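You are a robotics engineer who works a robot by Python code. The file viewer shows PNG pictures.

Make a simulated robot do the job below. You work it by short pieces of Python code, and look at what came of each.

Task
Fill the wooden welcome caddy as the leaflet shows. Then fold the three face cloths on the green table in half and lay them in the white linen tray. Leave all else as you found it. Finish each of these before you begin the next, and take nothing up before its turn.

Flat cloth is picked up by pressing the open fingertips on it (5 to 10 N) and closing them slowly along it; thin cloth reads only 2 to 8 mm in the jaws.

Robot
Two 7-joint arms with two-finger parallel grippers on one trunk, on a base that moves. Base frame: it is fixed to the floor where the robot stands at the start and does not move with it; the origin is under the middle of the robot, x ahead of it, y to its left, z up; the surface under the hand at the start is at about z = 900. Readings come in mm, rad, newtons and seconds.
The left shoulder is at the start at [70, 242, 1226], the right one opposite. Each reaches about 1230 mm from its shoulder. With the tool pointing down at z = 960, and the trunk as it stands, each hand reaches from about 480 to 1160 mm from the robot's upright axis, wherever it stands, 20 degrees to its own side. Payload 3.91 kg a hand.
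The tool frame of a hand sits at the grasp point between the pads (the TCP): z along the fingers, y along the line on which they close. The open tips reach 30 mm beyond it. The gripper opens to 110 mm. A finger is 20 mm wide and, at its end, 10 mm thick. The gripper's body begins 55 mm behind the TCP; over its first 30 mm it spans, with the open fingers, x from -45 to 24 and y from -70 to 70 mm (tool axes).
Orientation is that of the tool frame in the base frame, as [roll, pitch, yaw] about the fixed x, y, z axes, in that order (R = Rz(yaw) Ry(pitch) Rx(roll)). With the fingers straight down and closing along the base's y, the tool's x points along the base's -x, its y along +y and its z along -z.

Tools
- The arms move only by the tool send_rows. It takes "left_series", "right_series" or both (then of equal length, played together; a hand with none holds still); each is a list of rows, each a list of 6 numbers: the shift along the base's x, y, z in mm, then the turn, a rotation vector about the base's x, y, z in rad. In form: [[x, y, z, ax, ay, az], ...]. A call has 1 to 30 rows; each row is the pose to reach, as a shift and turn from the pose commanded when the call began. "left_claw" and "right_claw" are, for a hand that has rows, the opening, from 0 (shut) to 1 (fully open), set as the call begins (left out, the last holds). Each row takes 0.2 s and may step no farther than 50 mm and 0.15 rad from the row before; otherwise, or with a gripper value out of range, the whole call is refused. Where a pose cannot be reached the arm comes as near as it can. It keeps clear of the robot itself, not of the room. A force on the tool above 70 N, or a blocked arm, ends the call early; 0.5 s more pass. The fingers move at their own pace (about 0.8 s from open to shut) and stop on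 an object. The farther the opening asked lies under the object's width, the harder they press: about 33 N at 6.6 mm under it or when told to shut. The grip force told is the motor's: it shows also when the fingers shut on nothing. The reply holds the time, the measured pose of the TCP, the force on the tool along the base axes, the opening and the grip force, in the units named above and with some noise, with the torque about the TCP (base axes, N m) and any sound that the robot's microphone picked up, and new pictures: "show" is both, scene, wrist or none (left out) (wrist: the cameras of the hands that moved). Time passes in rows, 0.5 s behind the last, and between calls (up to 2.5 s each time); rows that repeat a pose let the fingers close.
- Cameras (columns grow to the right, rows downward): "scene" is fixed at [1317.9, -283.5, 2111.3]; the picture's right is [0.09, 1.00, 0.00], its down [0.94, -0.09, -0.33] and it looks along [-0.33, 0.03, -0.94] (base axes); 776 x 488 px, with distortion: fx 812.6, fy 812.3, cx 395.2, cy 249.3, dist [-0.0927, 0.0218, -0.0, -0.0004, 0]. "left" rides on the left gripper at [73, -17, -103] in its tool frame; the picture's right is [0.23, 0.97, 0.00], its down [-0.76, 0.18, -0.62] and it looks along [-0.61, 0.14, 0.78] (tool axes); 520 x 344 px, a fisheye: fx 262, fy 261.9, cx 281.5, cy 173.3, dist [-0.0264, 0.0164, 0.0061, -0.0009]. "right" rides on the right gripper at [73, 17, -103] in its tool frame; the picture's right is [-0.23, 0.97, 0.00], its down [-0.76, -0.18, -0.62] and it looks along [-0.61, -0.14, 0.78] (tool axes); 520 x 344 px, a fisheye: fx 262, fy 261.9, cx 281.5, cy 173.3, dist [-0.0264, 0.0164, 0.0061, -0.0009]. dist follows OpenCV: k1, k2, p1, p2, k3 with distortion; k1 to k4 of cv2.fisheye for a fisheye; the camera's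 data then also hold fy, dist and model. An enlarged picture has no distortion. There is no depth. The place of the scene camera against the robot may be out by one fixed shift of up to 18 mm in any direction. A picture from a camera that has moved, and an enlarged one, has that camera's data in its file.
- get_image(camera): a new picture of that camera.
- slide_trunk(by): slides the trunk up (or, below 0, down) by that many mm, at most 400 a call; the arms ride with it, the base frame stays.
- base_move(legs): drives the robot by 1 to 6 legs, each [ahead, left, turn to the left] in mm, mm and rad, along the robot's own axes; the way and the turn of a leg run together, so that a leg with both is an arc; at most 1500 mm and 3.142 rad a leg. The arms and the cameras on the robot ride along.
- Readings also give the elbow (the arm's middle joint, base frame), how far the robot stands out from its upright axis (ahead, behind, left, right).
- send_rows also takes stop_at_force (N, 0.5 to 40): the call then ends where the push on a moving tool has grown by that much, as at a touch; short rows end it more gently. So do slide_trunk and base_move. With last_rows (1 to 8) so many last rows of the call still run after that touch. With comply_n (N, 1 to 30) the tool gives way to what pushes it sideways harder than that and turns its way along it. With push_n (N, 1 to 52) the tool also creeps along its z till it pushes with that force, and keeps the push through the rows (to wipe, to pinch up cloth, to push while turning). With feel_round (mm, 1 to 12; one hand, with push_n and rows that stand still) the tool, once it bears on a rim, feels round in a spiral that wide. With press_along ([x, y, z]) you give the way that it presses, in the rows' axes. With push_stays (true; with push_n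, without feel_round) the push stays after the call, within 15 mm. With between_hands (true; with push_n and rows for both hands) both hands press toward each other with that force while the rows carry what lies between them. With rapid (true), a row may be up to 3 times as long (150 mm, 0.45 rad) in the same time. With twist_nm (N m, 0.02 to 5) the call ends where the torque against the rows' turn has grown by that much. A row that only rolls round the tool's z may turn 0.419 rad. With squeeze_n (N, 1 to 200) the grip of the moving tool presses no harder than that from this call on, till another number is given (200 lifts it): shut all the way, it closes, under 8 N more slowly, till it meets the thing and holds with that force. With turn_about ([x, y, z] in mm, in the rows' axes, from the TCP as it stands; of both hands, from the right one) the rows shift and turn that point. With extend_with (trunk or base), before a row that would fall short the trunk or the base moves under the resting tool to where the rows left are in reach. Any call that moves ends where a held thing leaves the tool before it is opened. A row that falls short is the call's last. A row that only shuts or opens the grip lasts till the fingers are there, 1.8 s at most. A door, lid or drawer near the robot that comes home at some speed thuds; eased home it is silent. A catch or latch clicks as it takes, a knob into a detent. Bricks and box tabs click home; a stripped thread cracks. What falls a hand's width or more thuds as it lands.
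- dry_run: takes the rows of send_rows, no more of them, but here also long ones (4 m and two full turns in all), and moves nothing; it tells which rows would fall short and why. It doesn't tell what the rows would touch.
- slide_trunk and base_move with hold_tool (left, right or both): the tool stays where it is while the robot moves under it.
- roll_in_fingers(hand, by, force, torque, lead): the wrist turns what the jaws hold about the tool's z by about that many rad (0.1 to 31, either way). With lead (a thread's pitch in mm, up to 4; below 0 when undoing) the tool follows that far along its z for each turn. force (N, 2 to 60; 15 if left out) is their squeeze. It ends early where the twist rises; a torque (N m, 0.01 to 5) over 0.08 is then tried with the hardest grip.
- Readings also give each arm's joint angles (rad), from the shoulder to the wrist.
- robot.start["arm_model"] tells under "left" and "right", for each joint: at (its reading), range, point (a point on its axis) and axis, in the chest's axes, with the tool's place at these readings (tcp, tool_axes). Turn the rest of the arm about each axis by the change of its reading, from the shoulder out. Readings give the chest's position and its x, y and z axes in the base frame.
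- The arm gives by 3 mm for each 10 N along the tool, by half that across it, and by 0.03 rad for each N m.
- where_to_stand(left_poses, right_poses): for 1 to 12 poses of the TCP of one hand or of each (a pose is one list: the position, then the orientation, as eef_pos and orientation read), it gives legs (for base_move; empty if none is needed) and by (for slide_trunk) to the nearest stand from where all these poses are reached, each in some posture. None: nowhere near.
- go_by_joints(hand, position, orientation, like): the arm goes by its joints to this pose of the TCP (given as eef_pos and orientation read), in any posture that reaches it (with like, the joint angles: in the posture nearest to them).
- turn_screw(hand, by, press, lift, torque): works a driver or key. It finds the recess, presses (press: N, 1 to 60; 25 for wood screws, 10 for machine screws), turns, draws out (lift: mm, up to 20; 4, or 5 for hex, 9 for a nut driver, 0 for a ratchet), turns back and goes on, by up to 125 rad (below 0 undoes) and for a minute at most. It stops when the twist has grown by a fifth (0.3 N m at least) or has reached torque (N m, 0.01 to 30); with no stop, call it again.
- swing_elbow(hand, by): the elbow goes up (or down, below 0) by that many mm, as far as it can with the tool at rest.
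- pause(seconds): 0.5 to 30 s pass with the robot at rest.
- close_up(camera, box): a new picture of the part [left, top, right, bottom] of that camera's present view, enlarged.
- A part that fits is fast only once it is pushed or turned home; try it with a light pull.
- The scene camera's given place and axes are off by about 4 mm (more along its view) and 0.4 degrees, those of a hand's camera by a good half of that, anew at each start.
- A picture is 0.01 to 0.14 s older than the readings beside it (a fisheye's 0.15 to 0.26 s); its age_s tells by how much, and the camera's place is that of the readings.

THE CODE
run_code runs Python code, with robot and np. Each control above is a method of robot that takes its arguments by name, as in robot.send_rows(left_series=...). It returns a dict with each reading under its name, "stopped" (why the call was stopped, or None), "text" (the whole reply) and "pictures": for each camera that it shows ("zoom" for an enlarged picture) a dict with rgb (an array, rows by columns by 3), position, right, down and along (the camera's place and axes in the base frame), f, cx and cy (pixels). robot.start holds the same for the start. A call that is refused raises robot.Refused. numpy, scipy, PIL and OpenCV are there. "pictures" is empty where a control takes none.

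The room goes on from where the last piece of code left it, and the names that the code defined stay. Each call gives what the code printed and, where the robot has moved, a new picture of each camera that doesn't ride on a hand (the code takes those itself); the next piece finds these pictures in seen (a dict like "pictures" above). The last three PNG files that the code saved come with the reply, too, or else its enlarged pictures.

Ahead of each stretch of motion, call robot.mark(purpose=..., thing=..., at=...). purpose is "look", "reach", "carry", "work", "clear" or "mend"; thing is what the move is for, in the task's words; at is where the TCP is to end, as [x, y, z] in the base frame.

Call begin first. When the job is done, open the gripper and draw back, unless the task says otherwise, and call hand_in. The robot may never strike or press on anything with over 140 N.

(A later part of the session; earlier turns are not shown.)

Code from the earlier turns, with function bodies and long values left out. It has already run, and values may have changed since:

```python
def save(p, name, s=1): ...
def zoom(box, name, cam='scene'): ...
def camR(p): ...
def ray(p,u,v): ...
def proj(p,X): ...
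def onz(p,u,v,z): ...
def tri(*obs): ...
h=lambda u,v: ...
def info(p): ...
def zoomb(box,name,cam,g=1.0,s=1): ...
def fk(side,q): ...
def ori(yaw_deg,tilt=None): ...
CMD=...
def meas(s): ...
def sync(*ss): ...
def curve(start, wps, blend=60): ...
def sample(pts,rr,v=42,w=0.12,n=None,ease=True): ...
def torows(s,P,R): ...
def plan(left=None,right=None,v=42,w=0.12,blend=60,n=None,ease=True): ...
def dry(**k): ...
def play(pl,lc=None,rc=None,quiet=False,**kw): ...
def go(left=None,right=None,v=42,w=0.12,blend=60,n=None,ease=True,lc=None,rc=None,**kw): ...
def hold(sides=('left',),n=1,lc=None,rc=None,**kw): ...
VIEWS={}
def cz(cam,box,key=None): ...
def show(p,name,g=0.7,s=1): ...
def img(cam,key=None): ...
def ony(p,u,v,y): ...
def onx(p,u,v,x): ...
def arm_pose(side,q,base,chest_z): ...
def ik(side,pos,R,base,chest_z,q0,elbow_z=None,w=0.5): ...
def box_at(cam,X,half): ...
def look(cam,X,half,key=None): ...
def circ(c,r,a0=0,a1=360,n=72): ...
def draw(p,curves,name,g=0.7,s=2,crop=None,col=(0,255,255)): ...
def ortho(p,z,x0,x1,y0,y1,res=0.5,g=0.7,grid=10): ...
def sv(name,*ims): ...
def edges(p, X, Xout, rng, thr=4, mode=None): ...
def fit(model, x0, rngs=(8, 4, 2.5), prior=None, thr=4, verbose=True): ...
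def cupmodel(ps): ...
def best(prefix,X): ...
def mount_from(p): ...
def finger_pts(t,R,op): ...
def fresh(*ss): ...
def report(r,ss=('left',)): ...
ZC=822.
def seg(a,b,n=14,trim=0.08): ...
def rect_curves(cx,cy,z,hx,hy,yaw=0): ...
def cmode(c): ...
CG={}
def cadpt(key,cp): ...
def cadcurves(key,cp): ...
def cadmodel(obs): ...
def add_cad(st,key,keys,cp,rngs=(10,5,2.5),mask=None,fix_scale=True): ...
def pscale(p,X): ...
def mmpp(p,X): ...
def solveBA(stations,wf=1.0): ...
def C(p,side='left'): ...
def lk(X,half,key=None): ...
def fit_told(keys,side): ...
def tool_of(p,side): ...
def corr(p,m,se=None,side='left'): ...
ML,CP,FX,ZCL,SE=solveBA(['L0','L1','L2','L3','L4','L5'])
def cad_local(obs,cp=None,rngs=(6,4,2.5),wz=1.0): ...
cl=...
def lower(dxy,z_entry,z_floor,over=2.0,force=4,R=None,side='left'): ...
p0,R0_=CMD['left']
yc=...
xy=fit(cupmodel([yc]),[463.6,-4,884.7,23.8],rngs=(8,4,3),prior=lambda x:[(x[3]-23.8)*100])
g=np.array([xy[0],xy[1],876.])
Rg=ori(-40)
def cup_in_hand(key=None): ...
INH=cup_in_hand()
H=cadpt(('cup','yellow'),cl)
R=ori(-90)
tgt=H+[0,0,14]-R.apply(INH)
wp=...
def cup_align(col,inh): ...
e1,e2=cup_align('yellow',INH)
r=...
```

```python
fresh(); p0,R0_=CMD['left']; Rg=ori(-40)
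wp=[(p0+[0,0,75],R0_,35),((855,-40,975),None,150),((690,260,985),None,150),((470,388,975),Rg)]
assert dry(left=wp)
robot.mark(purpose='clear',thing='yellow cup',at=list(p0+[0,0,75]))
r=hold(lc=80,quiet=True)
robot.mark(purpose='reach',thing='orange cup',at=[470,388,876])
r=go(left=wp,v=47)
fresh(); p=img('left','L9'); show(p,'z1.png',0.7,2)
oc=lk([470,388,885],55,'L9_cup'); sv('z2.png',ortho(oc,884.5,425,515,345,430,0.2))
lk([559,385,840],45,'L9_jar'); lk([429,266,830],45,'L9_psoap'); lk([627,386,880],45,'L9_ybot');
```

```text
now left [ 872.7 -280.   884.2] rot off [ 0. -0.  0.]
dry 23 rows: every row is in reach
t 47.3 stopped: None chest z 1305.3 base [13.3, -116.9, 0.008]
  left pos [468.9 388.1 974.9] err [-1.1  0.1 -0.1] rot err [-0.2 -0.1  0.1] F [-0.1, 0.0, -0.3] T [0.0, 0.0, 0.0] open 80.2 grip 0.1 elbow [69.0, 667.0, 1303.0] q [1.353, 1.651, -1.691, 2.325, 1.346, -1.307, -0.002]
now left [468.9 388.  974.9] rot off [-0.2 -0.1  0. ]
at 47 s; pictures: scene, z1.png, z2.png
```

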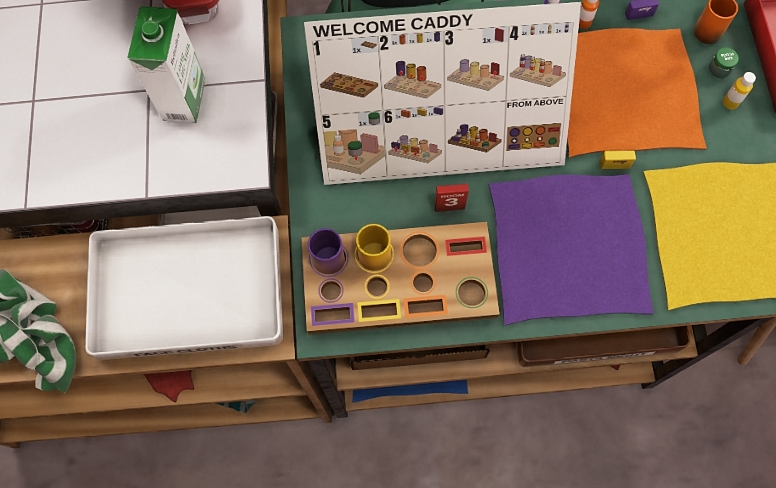

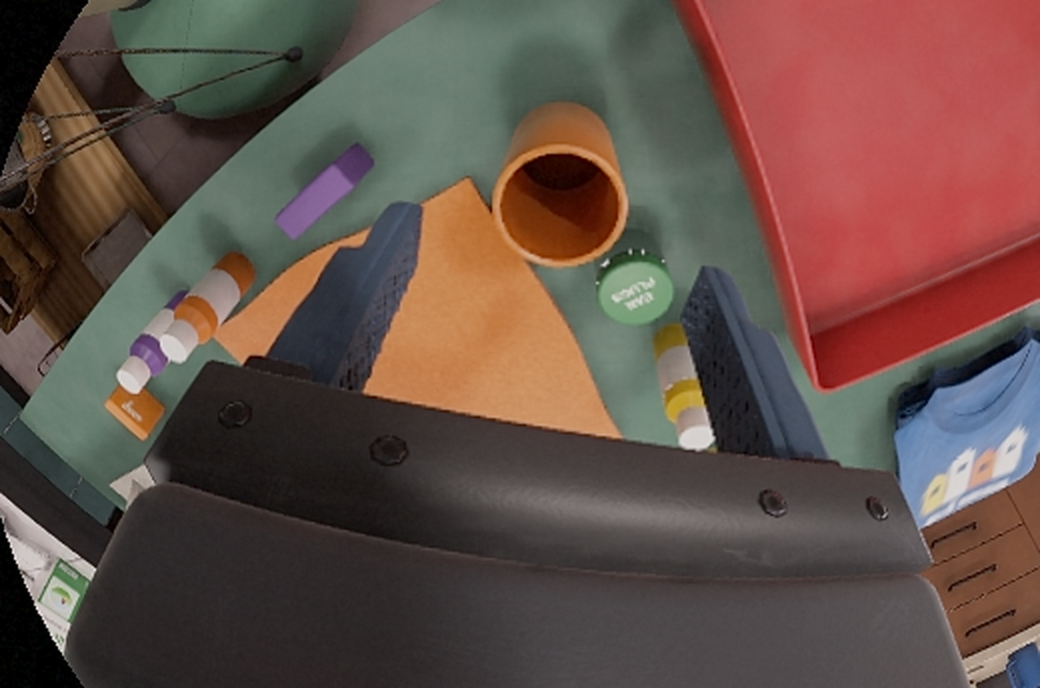

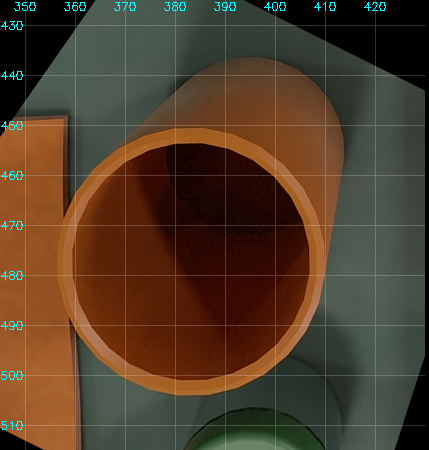

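```python
xy=fit(cupmodel([oc]),[477.2,383.2,884.5,23.8],rngs=(8,4,3),prior=lambda x:[(x[3]-23.8)*100])
g=np.array([xy[0],xy[1],876.])
r=go(left=[(g+[0,0,55],Rg,25),(g,Rg)],v=32,quiet=True)
r=hold(lc=0,squeeze_n=15); fresh()
lk([559,385,840],45,'L10_jar'); lk([429,266,830],50,'L10_psoap')
INH=cup_in_hand()
H=cadpt(('cup','orange'),cl)+[0.8,0.6,0]; R=ori(-90); tgt=H+[0,0,14]-R.apply(INH); print(tgt)
assert 50<r['left_opening']<55
robot.mark(purpose='carry',thing='orange cup',at=list(tgt-[0,0,32]))
wp=[(g+[0,0,105],Rg,50),((700,250,985),None,150),((862,-20,980),None,120),((tgt[0],tgt[1]+8,960),R,35),(tgt,R)]
assert dry(left=wp)
r=go(left=wp,v=45); fresh()
e1,e2=cup_align('orange',INH)
```

```text
fit [477.53, 382.93, 883.76, 23.8] n [72] med res px 0.22
t 50.8 stopped: None chest z 1305.3 base [13.3, -116.9, 0.008]
  left pos [477.3 382.5 876.1] err [-0.2 -0.4  0.1] rot err [-0.1 -0.1 -0. ] F [0.0, -0.2, 0.1] T [0.03, 0.0, 0.01] open 52.9 grip 12.8 elbow [118.0, 666.0, 1283.0] q [1.215, 1.553, -1.759, 2.236, 1.203, -1.15, 0.059]
now left [477.4 382.5 876. ] rot off [-0.1 -0.1  0. ]
fit [476.46, 383.29, 884.51, 23.8] n [71] med res px 0.25
rim in tool [ 1.2 -0.  -8.5]
[ 872.7 -205.7  915.5]
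dry 23 rows: every row is in reach
t 56.1 stopped: None chest z 1303.9 base [13.3, -116.9, 0.008]
  left pos [ 873.6 -204.7  916.1] err [0.9 1.  0.6] rot err [ 0.  -0.1  0.2] F [0.0, -0.1, -0.7] T [0.02, 0.01, 0.01] open 52.9 grip 12.7 elbow [606.0, 218.0, 1214.0] q [1.408, 0.234, -1.688, 1.318, 1.445, -1.374, -0.468]
now left [ 873.7 -204.8  915.9] rot off [-0.  -0.1  0.2]
fit [912.43, -241.53, 825.11, 0.0, 0.98] n [54, 14, 5, 14, 3, 14, 14, 14, 14] med res px 0.03
fit [872.52, -204.71] n [40] med res px 0.38
fit [874.13, -203.29] n [37] med res px 0.58
fit [877.07, -200.41] n [38] med res px 0.29
hole [ 872.6 -204.7  825.1] [ 872.5 -204.7] foot [ 873.8 -203.7  840.7] [ 874.1 -203.3] hand err [1.6 1.4] scene err [1.5 2.1]
at 56 s; pictures: scene, z1.png
```

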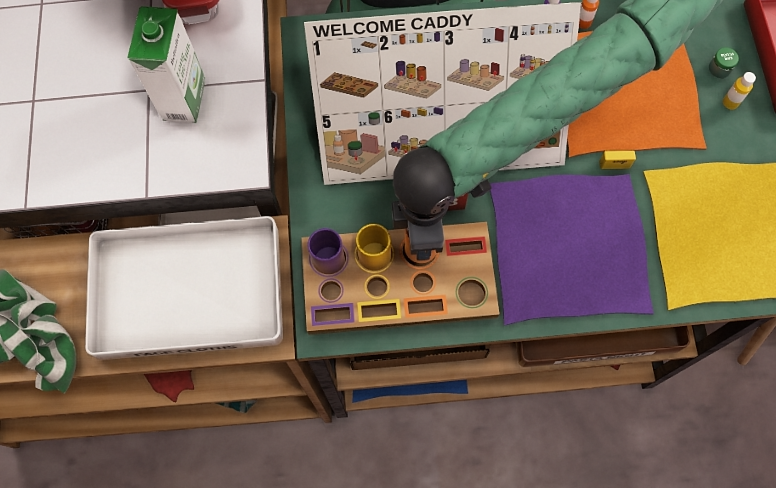

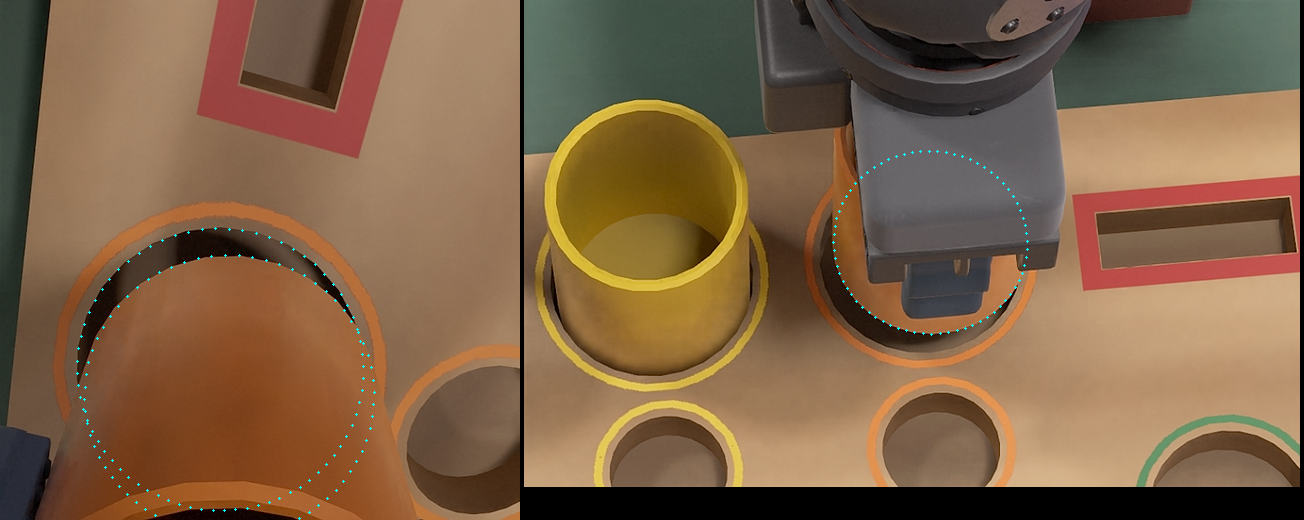

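```python
r=lower(-(0.6*e1+0.4*e2),826+INH[2],808.8+INH[2],over=2.5); fresh()
k1=lk([780,-145,850],50,'L11_card'); k2=C(VIEWS['L4_card']); k3=C(VIEWS['L0_0'])
sv('z1.png',ortho(k1,875,755,805,-185,-105,0.15,grid=5),ortho(k2,875,755,805,-185,-105,0.15,grid=5))
sv('z2.png',draw(k1,[],None,s=1),draw(lk(H+[0,20,0],55),[],None,s=1))
```

```text
t 58.6 stopped: stopped in row 10 (left hand): the force on the tool changed by as much as was asked; the commanded pose now lies on the row's line, as far along as the tool got chest z 1304.3 base [13.3, -116.9, 0.008]
  left pos [ 872.4 -206.3  884. ] err [0.2 0.2 2. ] rot err [ 0.  -0.1  0.2] F [0.0, -0.1, -0.3] T [0.0, 0.02, 0.0] open 52.9 grip 13.0 elbow [604.0, 211.0, 1198.0] q [1.379, 0.222, -1.709, 1.292, 1.429, -1.34, -0.475]
  >> ["stopped in row 10 (left hand): the force on the tool changed by as much as was asked; the commanded pose now lies on the row's line, as far along as the tool got"]
now left [ 872.4 -206.2  883.9] rot off [-0. -0.  0.]
at 59 s; pictures: scene, z1.png, z2.png
```

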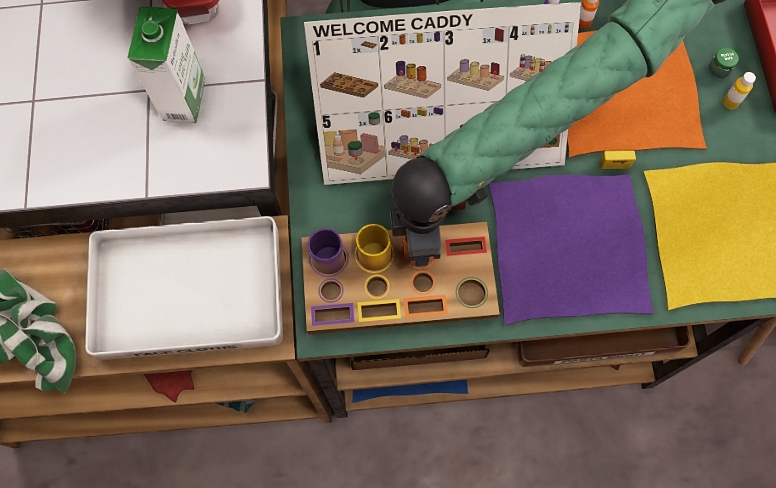

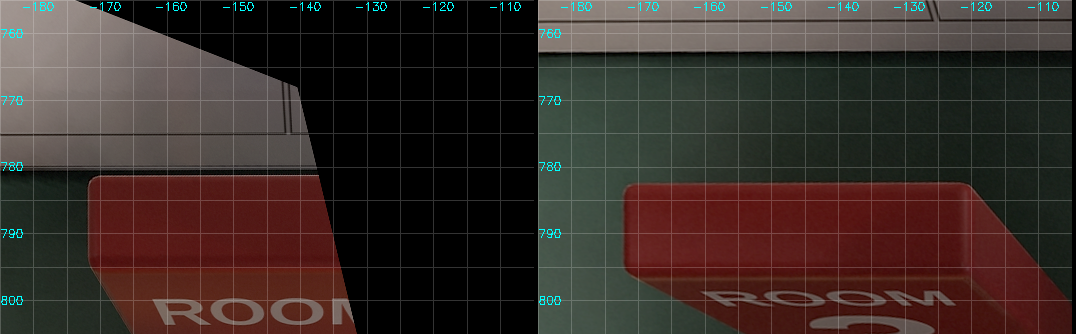

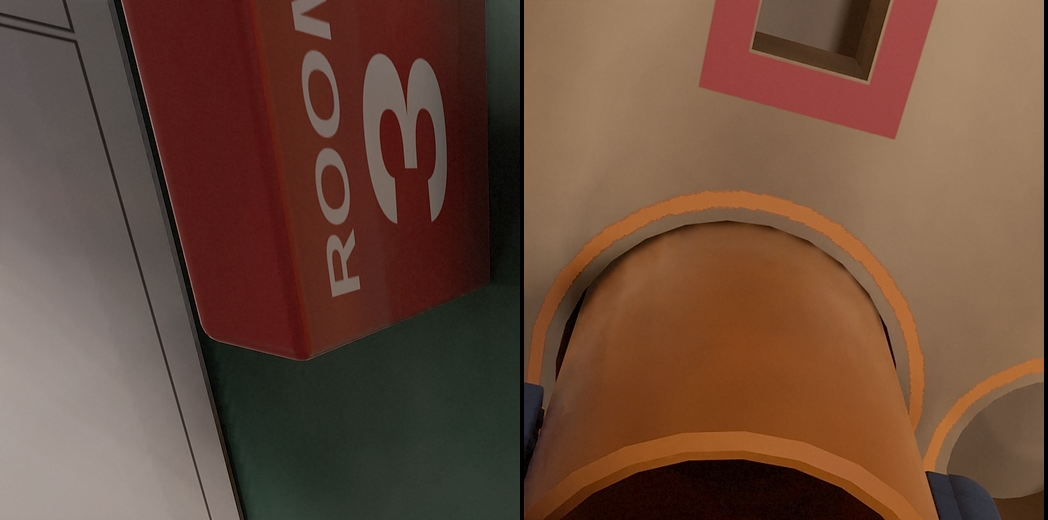

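```python
p0,R0_=CMD['left']; R=ori(-90)
robot.mark(purpose='clear',thing='orange cup',at=list(p0+[0,0,60]))
r=hold(lc=72,quiet=True)
robot.mark(purpose='reach',thing='red room pack',at=[790.5,-145,868])
r=go(left=[(p0+[0,0,66],R,20),((790.5,-145,945),R,20),((790.5,-145,930),R)],v=40); fresh()
k4=lk([790,-140,860],60,'L12_card'); show(k4,'z1.png',0.7,1.5)
sv('z2.png',*[ortho(k,878,765,815,-185,-105,0.15,grid=5) for k in (k4,k1,k2)])
```

```text
t 60.8 stopped: None chest z 1304.4 base [13.3, -117.0, 0.008]
  left pos [ 790.  -146.3  929.8] err [-0.5 -1.3 -0.2] rot err [ 0.1 -0.   0.2] F [-0.1, 0.0, 0.1] T [0.0, -0.01, 0.01] open 72.0 grip 0.0 elbow [584.0, 308.0, 1226.0] q [1.426, 0.405, -1.71, 1.627, 1.415, -1.379, -0.326]
now left [ 790.1 -146.3  929.8] rot off [ 0.1 -0.1  0.2]
at 61 s; pictures: scene, z1.png, z2.png
```

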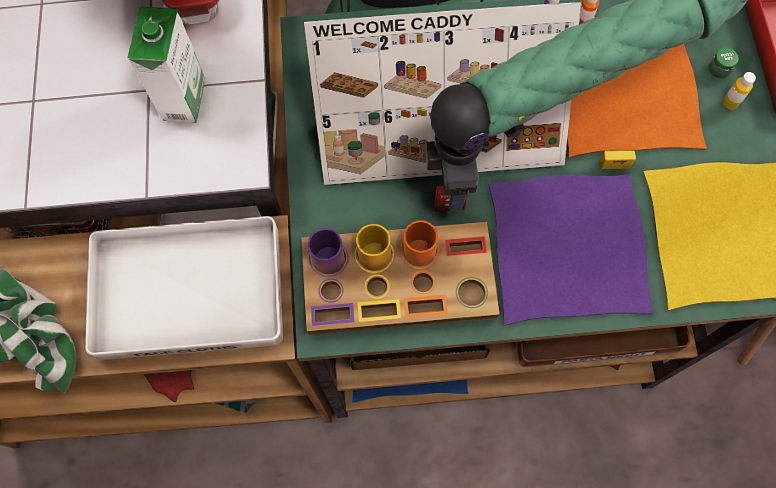

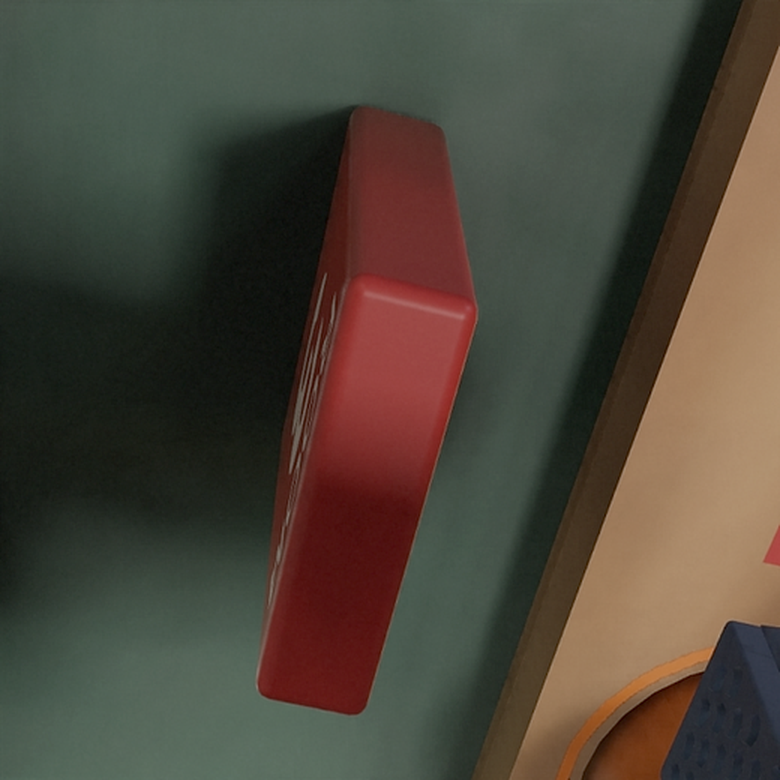

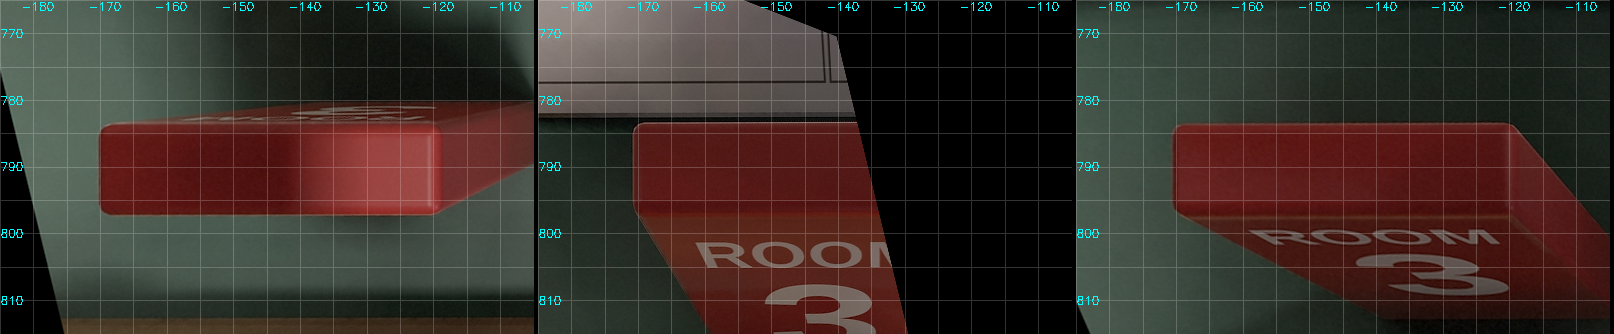

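```python
g=np.array([790.3,-144.6,868.])
r=go(left=[(g+[0,0,40],R,15),(g,R)],v=28,lc=40,quiet=True)
r=hold(lc=0,squeeze_n=12); fresh()
tg,Rg_=tool_of(img('left'),'left')
k5=lk([790,-135,860],85,'L13_card')
H=cadpt(('card','red'),cl)+[0.5,0.4,0]; print(H)
hz=tg[2]-801
tgt=np.array([H[0],H[1]+(tg[1]+144.5),H[2]+13+hz])
assert 10<r['left_opening']<16
robot.mark(purpose='carry',thing='red room pack',at=list(tgt-[0,0,30]))
r=go(left=[(g+[0,0,48],R,14),(tgt+[0,0,9],R,12),(tgt,R)],v=35); fresh()
k6=lk(H+[0,10,10],70,'L14_card'); s=look('scene',H,41,'S14')
sv('z1.png',draw(k5,[],None,s=1),draw(k6,[],None,s=1)); show(s,'z2.png',0.8)
```

```text
t 64.9 stopped: None chest z 1303.7 base [13.3, -116.9, 0.008]
  left pos [ 790.8 -143.7  868.9] err [0.5 0.9 0.9] rot err [-0.   0.1  0.2] F [-0.1, 0.1, 1.4] T [-0.06, -0.02, -0.01] open 13.7 grip 10.1 elbow [581.0, 300.0, 1193.0] q [1.365, 0.391, -1.738, 1.576, 1.368, -1.325, -0.346]
now left [ 790.8 -143.6  868.9] rot off [-0.   0.1  0.2]
[ 872.3 -127.6  826.3]
t 66.6 stopped: None chest z 1304.6 base [13.3, -116.9, 0.008]
  left pos [ 871.9 -126.7  907.2] err [-0.4 -0.  -0. ] rot err [-0.   0.2  0.2] F [0.0, 0.2, -0.3] T [-0.03, 0.01, 0.0] open 13.6 grip 9.8 elbow [591.0, 283.0, 1215.0] q [1.405, 0.358, -1.7, 1.398, 1.442, -1.356, -0.508]
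now left [ 871.9 -126.7  907.2] rot off [-0.   0.2  0.2]
at 67 s; pictures: scene, z1.png, z2.png
```

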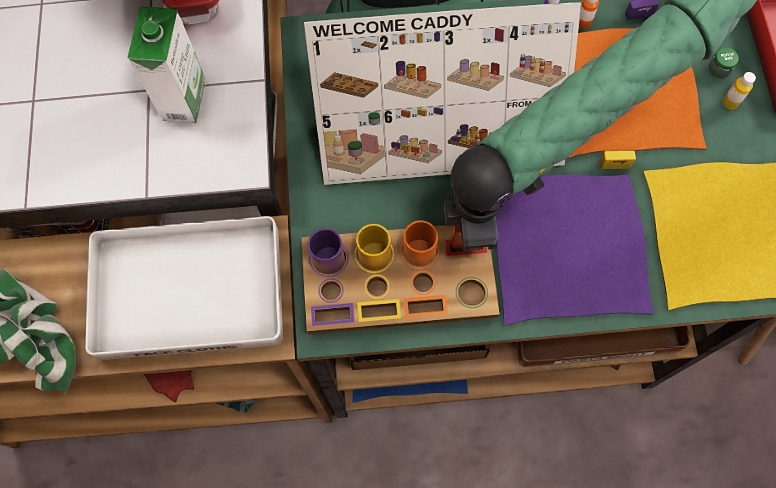

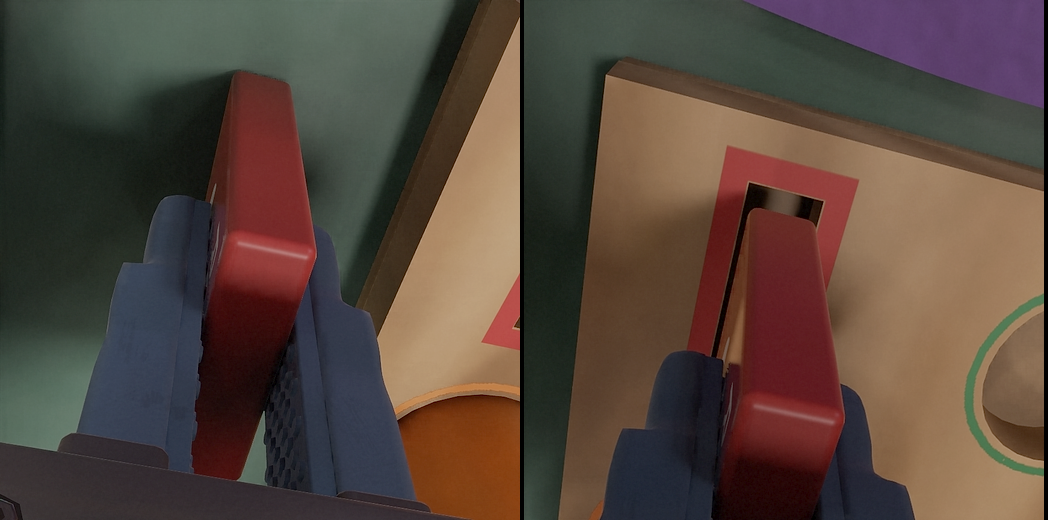

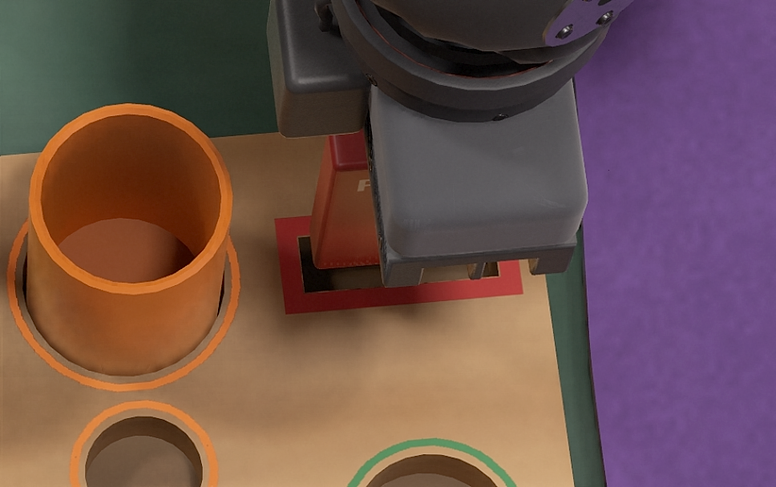

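```python
def boxedges(c,Rb,hx,hy,z0,z1):
    o=[]
    for z in (z0,z1):
        for a,b in (((-hx,-hy),(-hx,hy)),((hx,-hy),(hx,hy)),((-hx,-hy),(hx,-hy)),((-hx,hy),(hx,hy))): o.append(seg((*a,z),(*b,z),12,0))
    for sx in (-1,1):
        for sy in (-1,1): o.append(seg((sx*hx,sy*hy,z0),(sx*hx,sy*hy,z1),12,0))
    return [np.array(c)+Rb.apply(x) for x in o]
t,Rt=tool_of(k6,'left'); dR=Rt*Rg_.inv(); foot=t+dR.apply(np.array([790.8,-144.5,801])-tg); print('foot',foot)
c=cad_local([(k6,[('card','red'),('jar','green')])],cl+[0.5,0.4,0,0,0],wz=3); Hs=cadpt(('card','red'),c); print('slot',Hs)
zb=foot[2]; zs=ZC+(zb-Hs[2])/CP[4]
sv('z1.png',ortho(k6,zb,852,892,-130,-90,0.1,grid=2),ortho(k6,Hs[2],852,892,-130,-90,0.1,grid=2),ortho(s,zs,856,896,-165,-125,0.1,grid=2),ortho(s,ZC,856,896,-165,-125,0.1,grid=2))
draw(k6,boxedges(foot,dR,6.9,25.8,0,77.5),'z2.png',s=2)
```

```text
foot [ 871.8 -127.5  839.3]
fit [912.23, -242.14, 825.48, 0.0, 0.98] n [10, 6, 0, 14, 29] med res px 0.03
slot [ 872.3 -128.2  825.5]
at 67 s; pictures: z1.png, z2.png
```

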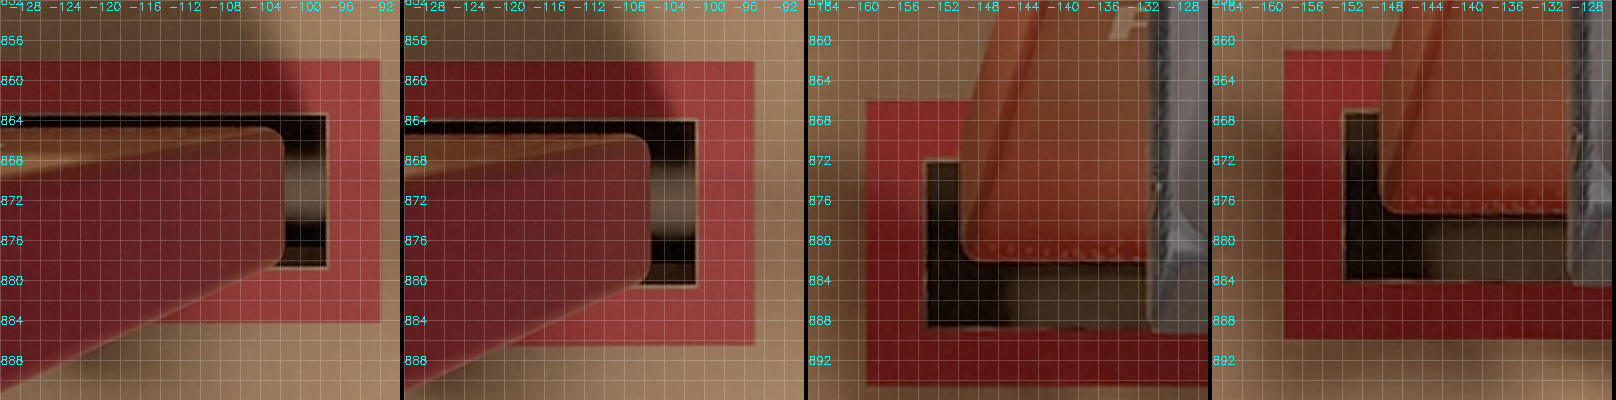

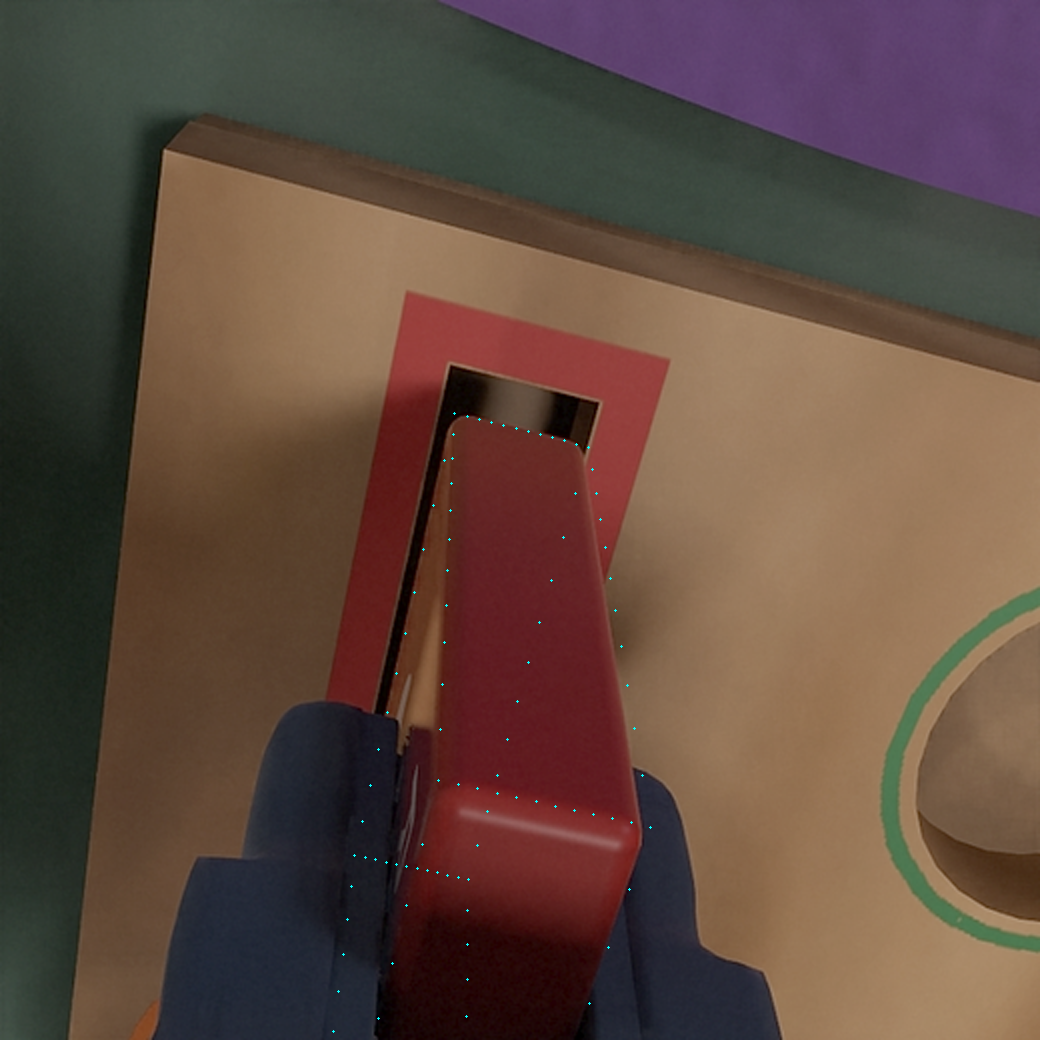

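```python
r=lower([0.6,-0.75],825.6+hz,808.8+hz,over=2.5); fresh()
show(lk(H+[0,10,10],70),'z1.png')
V=lambda k:C(VIEWS[k])
sv('z2.png',*[draw(V(k),[],None,s=1) for k in ('L6_pbot','L7_pbot','L6_obot')])
sv('z3.png',*[ortho(V(k),890,605,650,365,410,0.15,grid=5) for k in ('L2_cap','L1_back','L9_ybot','L0_4')])
```

```text
t 69.3 stopped: stopped in row 10 (left hand): the force on the tool changed by as much as was asked; the commanded pose now lies on the row's line, as far along as the tool got chest z 1304.5 base [13.3, -116.9, 0.008]
  left pos [ 873.5 -127.6  876.8] err [ 1.  -0.2  2.1] rot err [-0.   0.2  0.2] F [-0.2, 0.3, -0.6] T [-0.04, -0.02, 0.01] open 13.6 grip 9.7 elbow [589.0, 277.0, 1197.0] q [1.37, 0.346, -1.703, 1.368, 1.417, -1.332, -0.52]
  >> ["stopped in row 10 (left hand): the force on the tool changed by as much as was asked; the commanded pose now lies on the row's line, as far along as the tool got"]
now left [ 873.4 -127.7  876.6] rot off [-0.  -0.1 -0. ]
at 69 s; pictures: scene, z1.png, z2.png, z3.png
```

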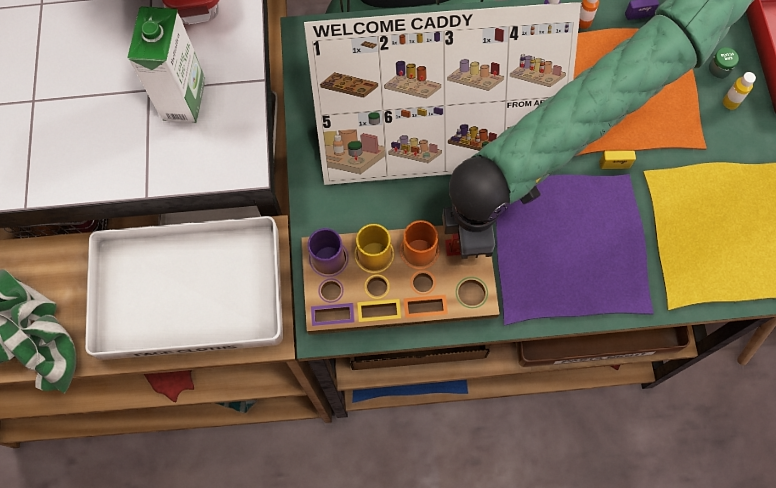

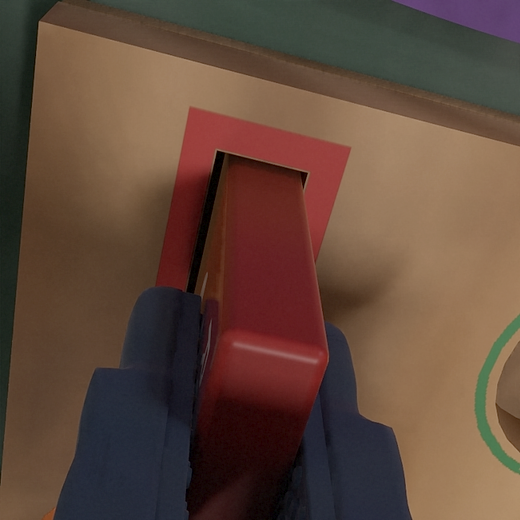

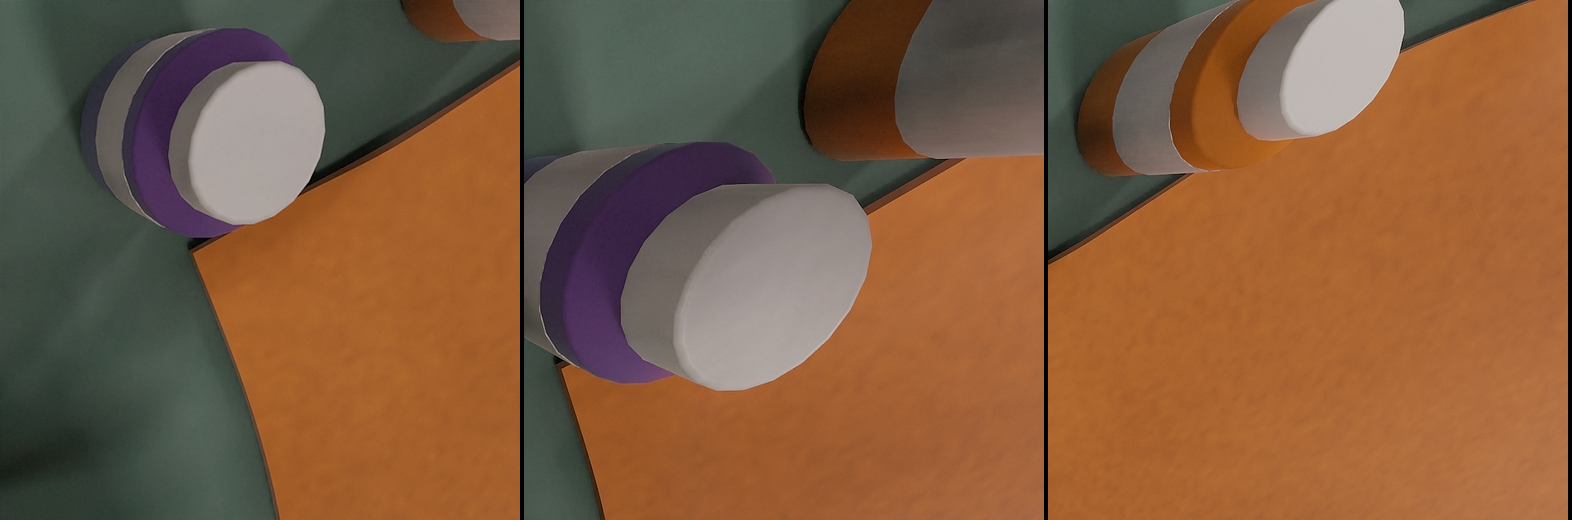

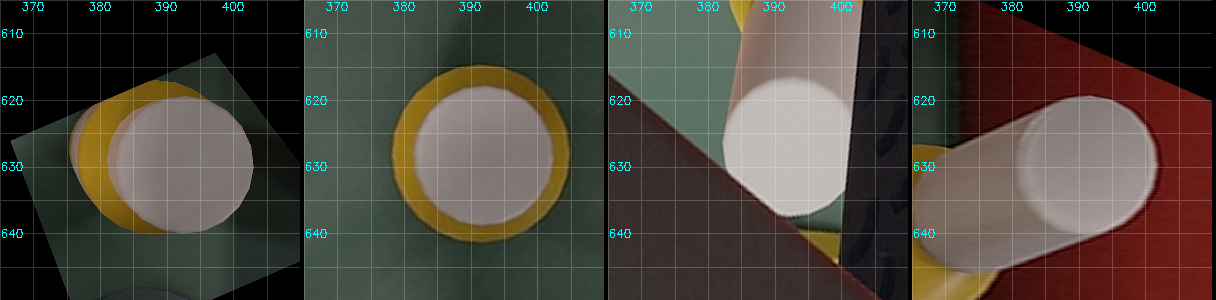

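```python
def capfit(ps,x0,z=889.3,r=10.2,rngs=(12,6,3),wz=2):
    def mdl(x):
        o=[]
        for p in ps:
            d=np.array(x[:2])-p['position'][:2]; a=np.degrees(np.arctan2(d[1],d[0])); w=100 if np.linalg.norm(d)>8 else 180
            o.append((p,circ(x[:3],x[3],a-w,a+w,40),circ(x[:3],x[3]+1,a-w,a+w,40),(-.6,-.6,-.6)))
        return o
    return fit(mdl,[x0[0],x0[1],z,r],rngs=rngs,prior=lambda x:[(x[2]-z)*wz,(x[3]-r)*30])
sv('z3.png',ortho(V('L6_pbot'),889.3,415,460,55,100,0.15,grid=5),ortho(V('L7_pbot'),889.3,415,460,55,100,0.15,grid=5),ortho(V('L6_obot'),889.3,415,460,125,170,0.15,grid=5),ortho(V('L9'),889.3,415,460,125,170,0.15,grid=5))
BY=capfit([V('L2_cap'),V('L1_back'),V('L0_4')],[629.3,392.3])
p0,R0_=CMD['left']; Rb=ori(-30)
for zz in (945,935,925):
    dry(left=[(p0+[0,0,70],R0_,35),((740,220,980),None,130),((510,215,975),Rb,70),((462,95,960),Rb,25),((438,78,zz),Rb,15),((438,78,865),Rb)])
dry(left=[(p0+[0,0,70],R0_,35),((928.7,-355.2,970),Rb,10),((928.7,-355.2,870),Rb)])
```

```text
fit [629.7, 392.8, 889.22, 10.35] n [39, 25, 40] med res px 0.84
dry 22 rows: every row is in reach
dry 22 rows: every row is in reach
dry 22 rows: every row is in reach
dry 15 rows: every row is in reach
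at 69 s; pictures: scene, z3.png
```

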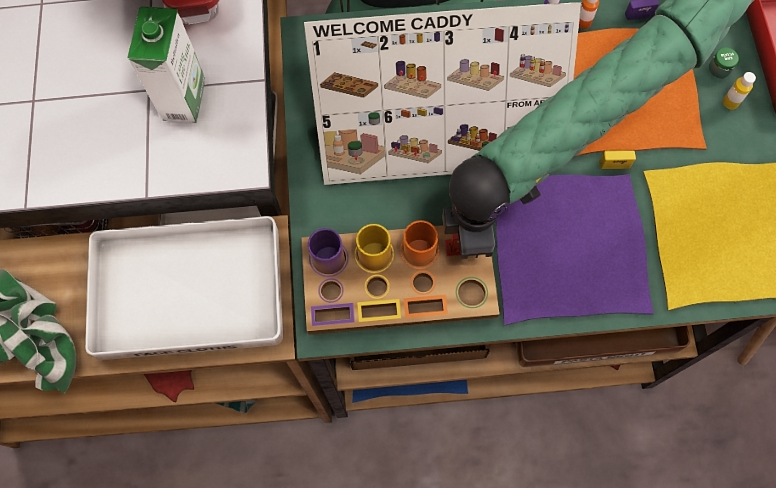

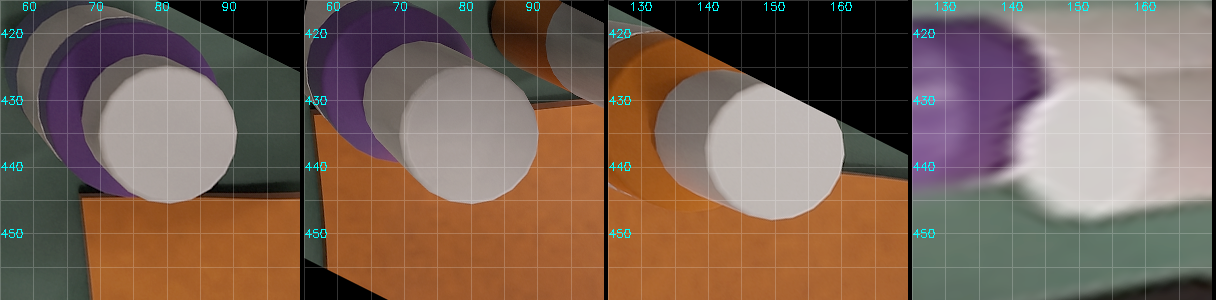

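```python
BP=np.array([435.2,80.2,865.]); BO=np.array([437.6,150.4,865.]); BYg=np.array([629.5,392.6,865.])
robot.mark(purpose='clear',thing='red room pack',at=list(p0+[0,0,70]))
r=hold(lc=56,quiet=True)
robot.mark(purpose='reach',thing='purple bottle',at=list(BP))
r=go(left=[(p0+[0,0,75],R0_,35),((740,220,980),None,130),((515,215,975),Rb,70),((456,92,958),Rb,22),(BP+[0,0,66],Rb,12),(BP+[0,0,55],Rb)],v=45); fresh()
pb=lk(BP+[0,0,24],50,'L15_cap'); xb=capfit([pb],BP); draw(pb,[circ(xb,xb[3])],'z1.png',s=1)
print(xb[:2]-BP[:2])
if np.abs(xb[:2]-BP[:2]).max()<4:
    g=np.r_[xb[:2],865]
    r=go(left=[(g+[0,0,30],Rb,10),(g,Rb)],v=28,quiet=True)
    r=hold(lc=0,squeeze_n=12); fresh()
    pb=lk(g+[0,0,0],85,'L16_cap'); show(pb,'z2.png',0.7,1.5)
```

```text
t 74.7 stopped: None chest z 1304.3 base [13.3, -116.9, 0.008]
  left pos [434.   81.  920.7] err [-1.2  0.8  0.7] rot err [ 0.1 -0.2 -0.3] F [-0.3, -0.1, 0.2] T [0.02, -0.02, 0.0] open 55.9 grip 0.1 elbow [370.0, 571.0, 1200.0] q [1.251, 1.026, -1.773, 2.508, 1.073, -1.435, 0.998]
now left [434.1  81.  920.7] rot off [ 0.1 -0.3 -0.3]
fit [434.79, 80.44, 889.89, 10.21] n [39] med res px 0.22
[-0.4  0.2]
t 79.0 stopped: None chest z 1304.3 base [13.3, -116.9, 0.008]
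  left pos [435.1  79.6 865.6] err [ 0.3 -0.8  0.6] rot err [ 0.4 -0.  -0.3] F [-0.7, 2.6, 3.6] T [0.11, -0.03, 0.01] open 29.3 grip 9.4 elbow [372.0, 563.0, 1174.0] q [1.182, 1.0, -1.822, 2.442, 0.976, -1.386, 0.995]
now left [435.   79.5 865.5] rot off [ 0.4 -0.  -0.3]
at 79 s; pictures: scene, z1.png, z2.png
```

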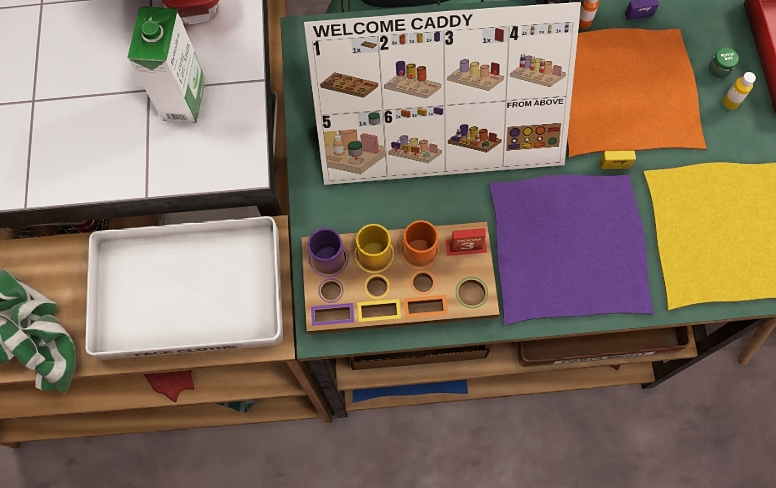

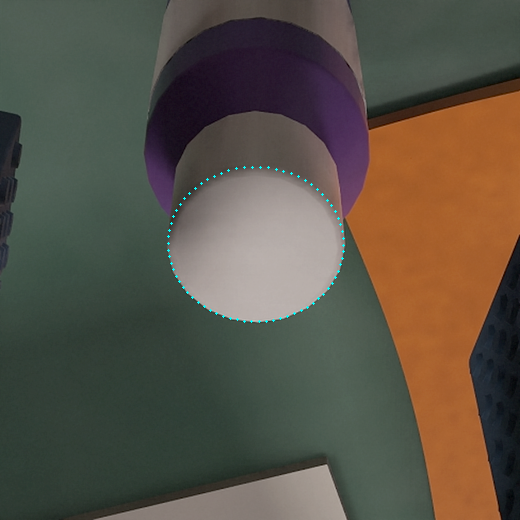

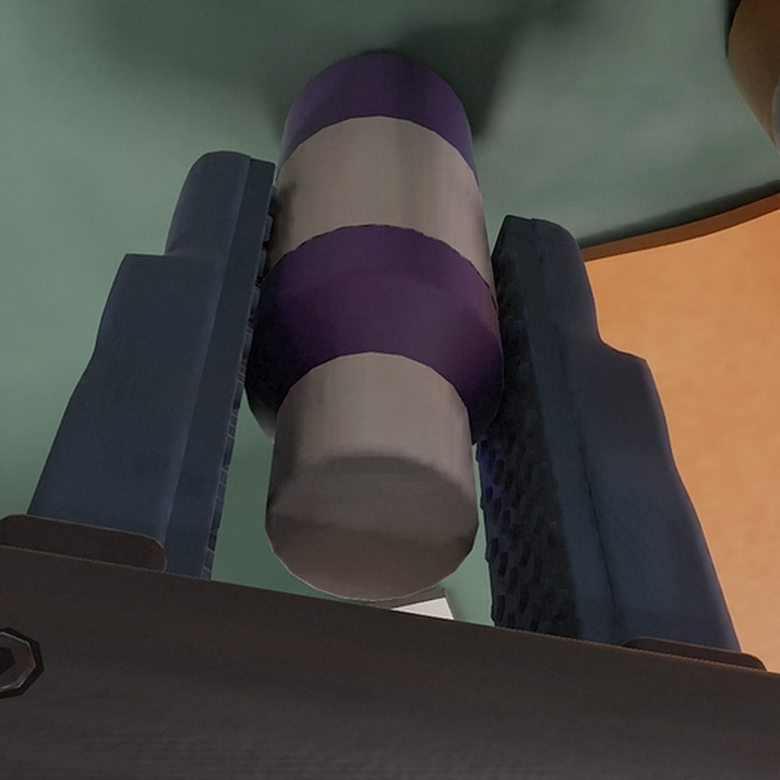

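```python
def carry_to(first,key,R,hz,hov=14,zc=980,v=45,off=(0,0)):
    H=cadpt(key,cl)+[0.5,0.4,-0.5]; tgt=H+[off[0],off[1],hov+hz]
    wp=first+[((tgt[0]+2,min(-40,tgt[1]+140),zc),R,130),((tgt[0]+1,tgt[1],zc-6),R,30),(tgt,R)]
    assert dry(left=wp)
    robot.mark(purpose='carry',thing=THING,at=list(tgt-[0,0,hov+17]))
    r=go(left=wp,v=v); fresh(); return H
g=CMD['left'][0].copy(); hz=g[2]-801; THING='purple bottle'
H=carry_to([(g+[0,0,45],Rb,20),((490,92,950),Rb,35),((535,215,985),Rb,70),((750,215,985),None,130)],('bottle','purple'),Rb,hz)
p=img('left','L17'); show(p,'z1.png',0.7,2)
a=lk(H+[0,0,10],50,'L17_a'); s=look('scene',H,41,'S17'); sv('z2.png',draw(a,[],None,s=1),draw(s,[],None,s=1))
```

```text
dry 28 rows: every row is in reach
t 84.7 stopped: None chest z 1304.8 base [13.3, -116.9, 0.008]
  left pos [ 928.9 -355.1  902.9] err [ 0.3 -0.2 -1.4] rot err [ 0.3 -0.2 -0.3] F [-0.2, 0.2, -0.5] T [-0.02, -0.02, 0.0] open 29.3 grip 9.6 elbow [601.0, 27.0, 1195.0] q [1.367, -0.12, -1.646, 0.819, 1.445, -1.389, 0.424]
now left [ 928.9 -355.3  902.8] rot off [ 0.2 -0.2 -0.3]
at 85 s; pictures: scene, z1.png, z2.png
```

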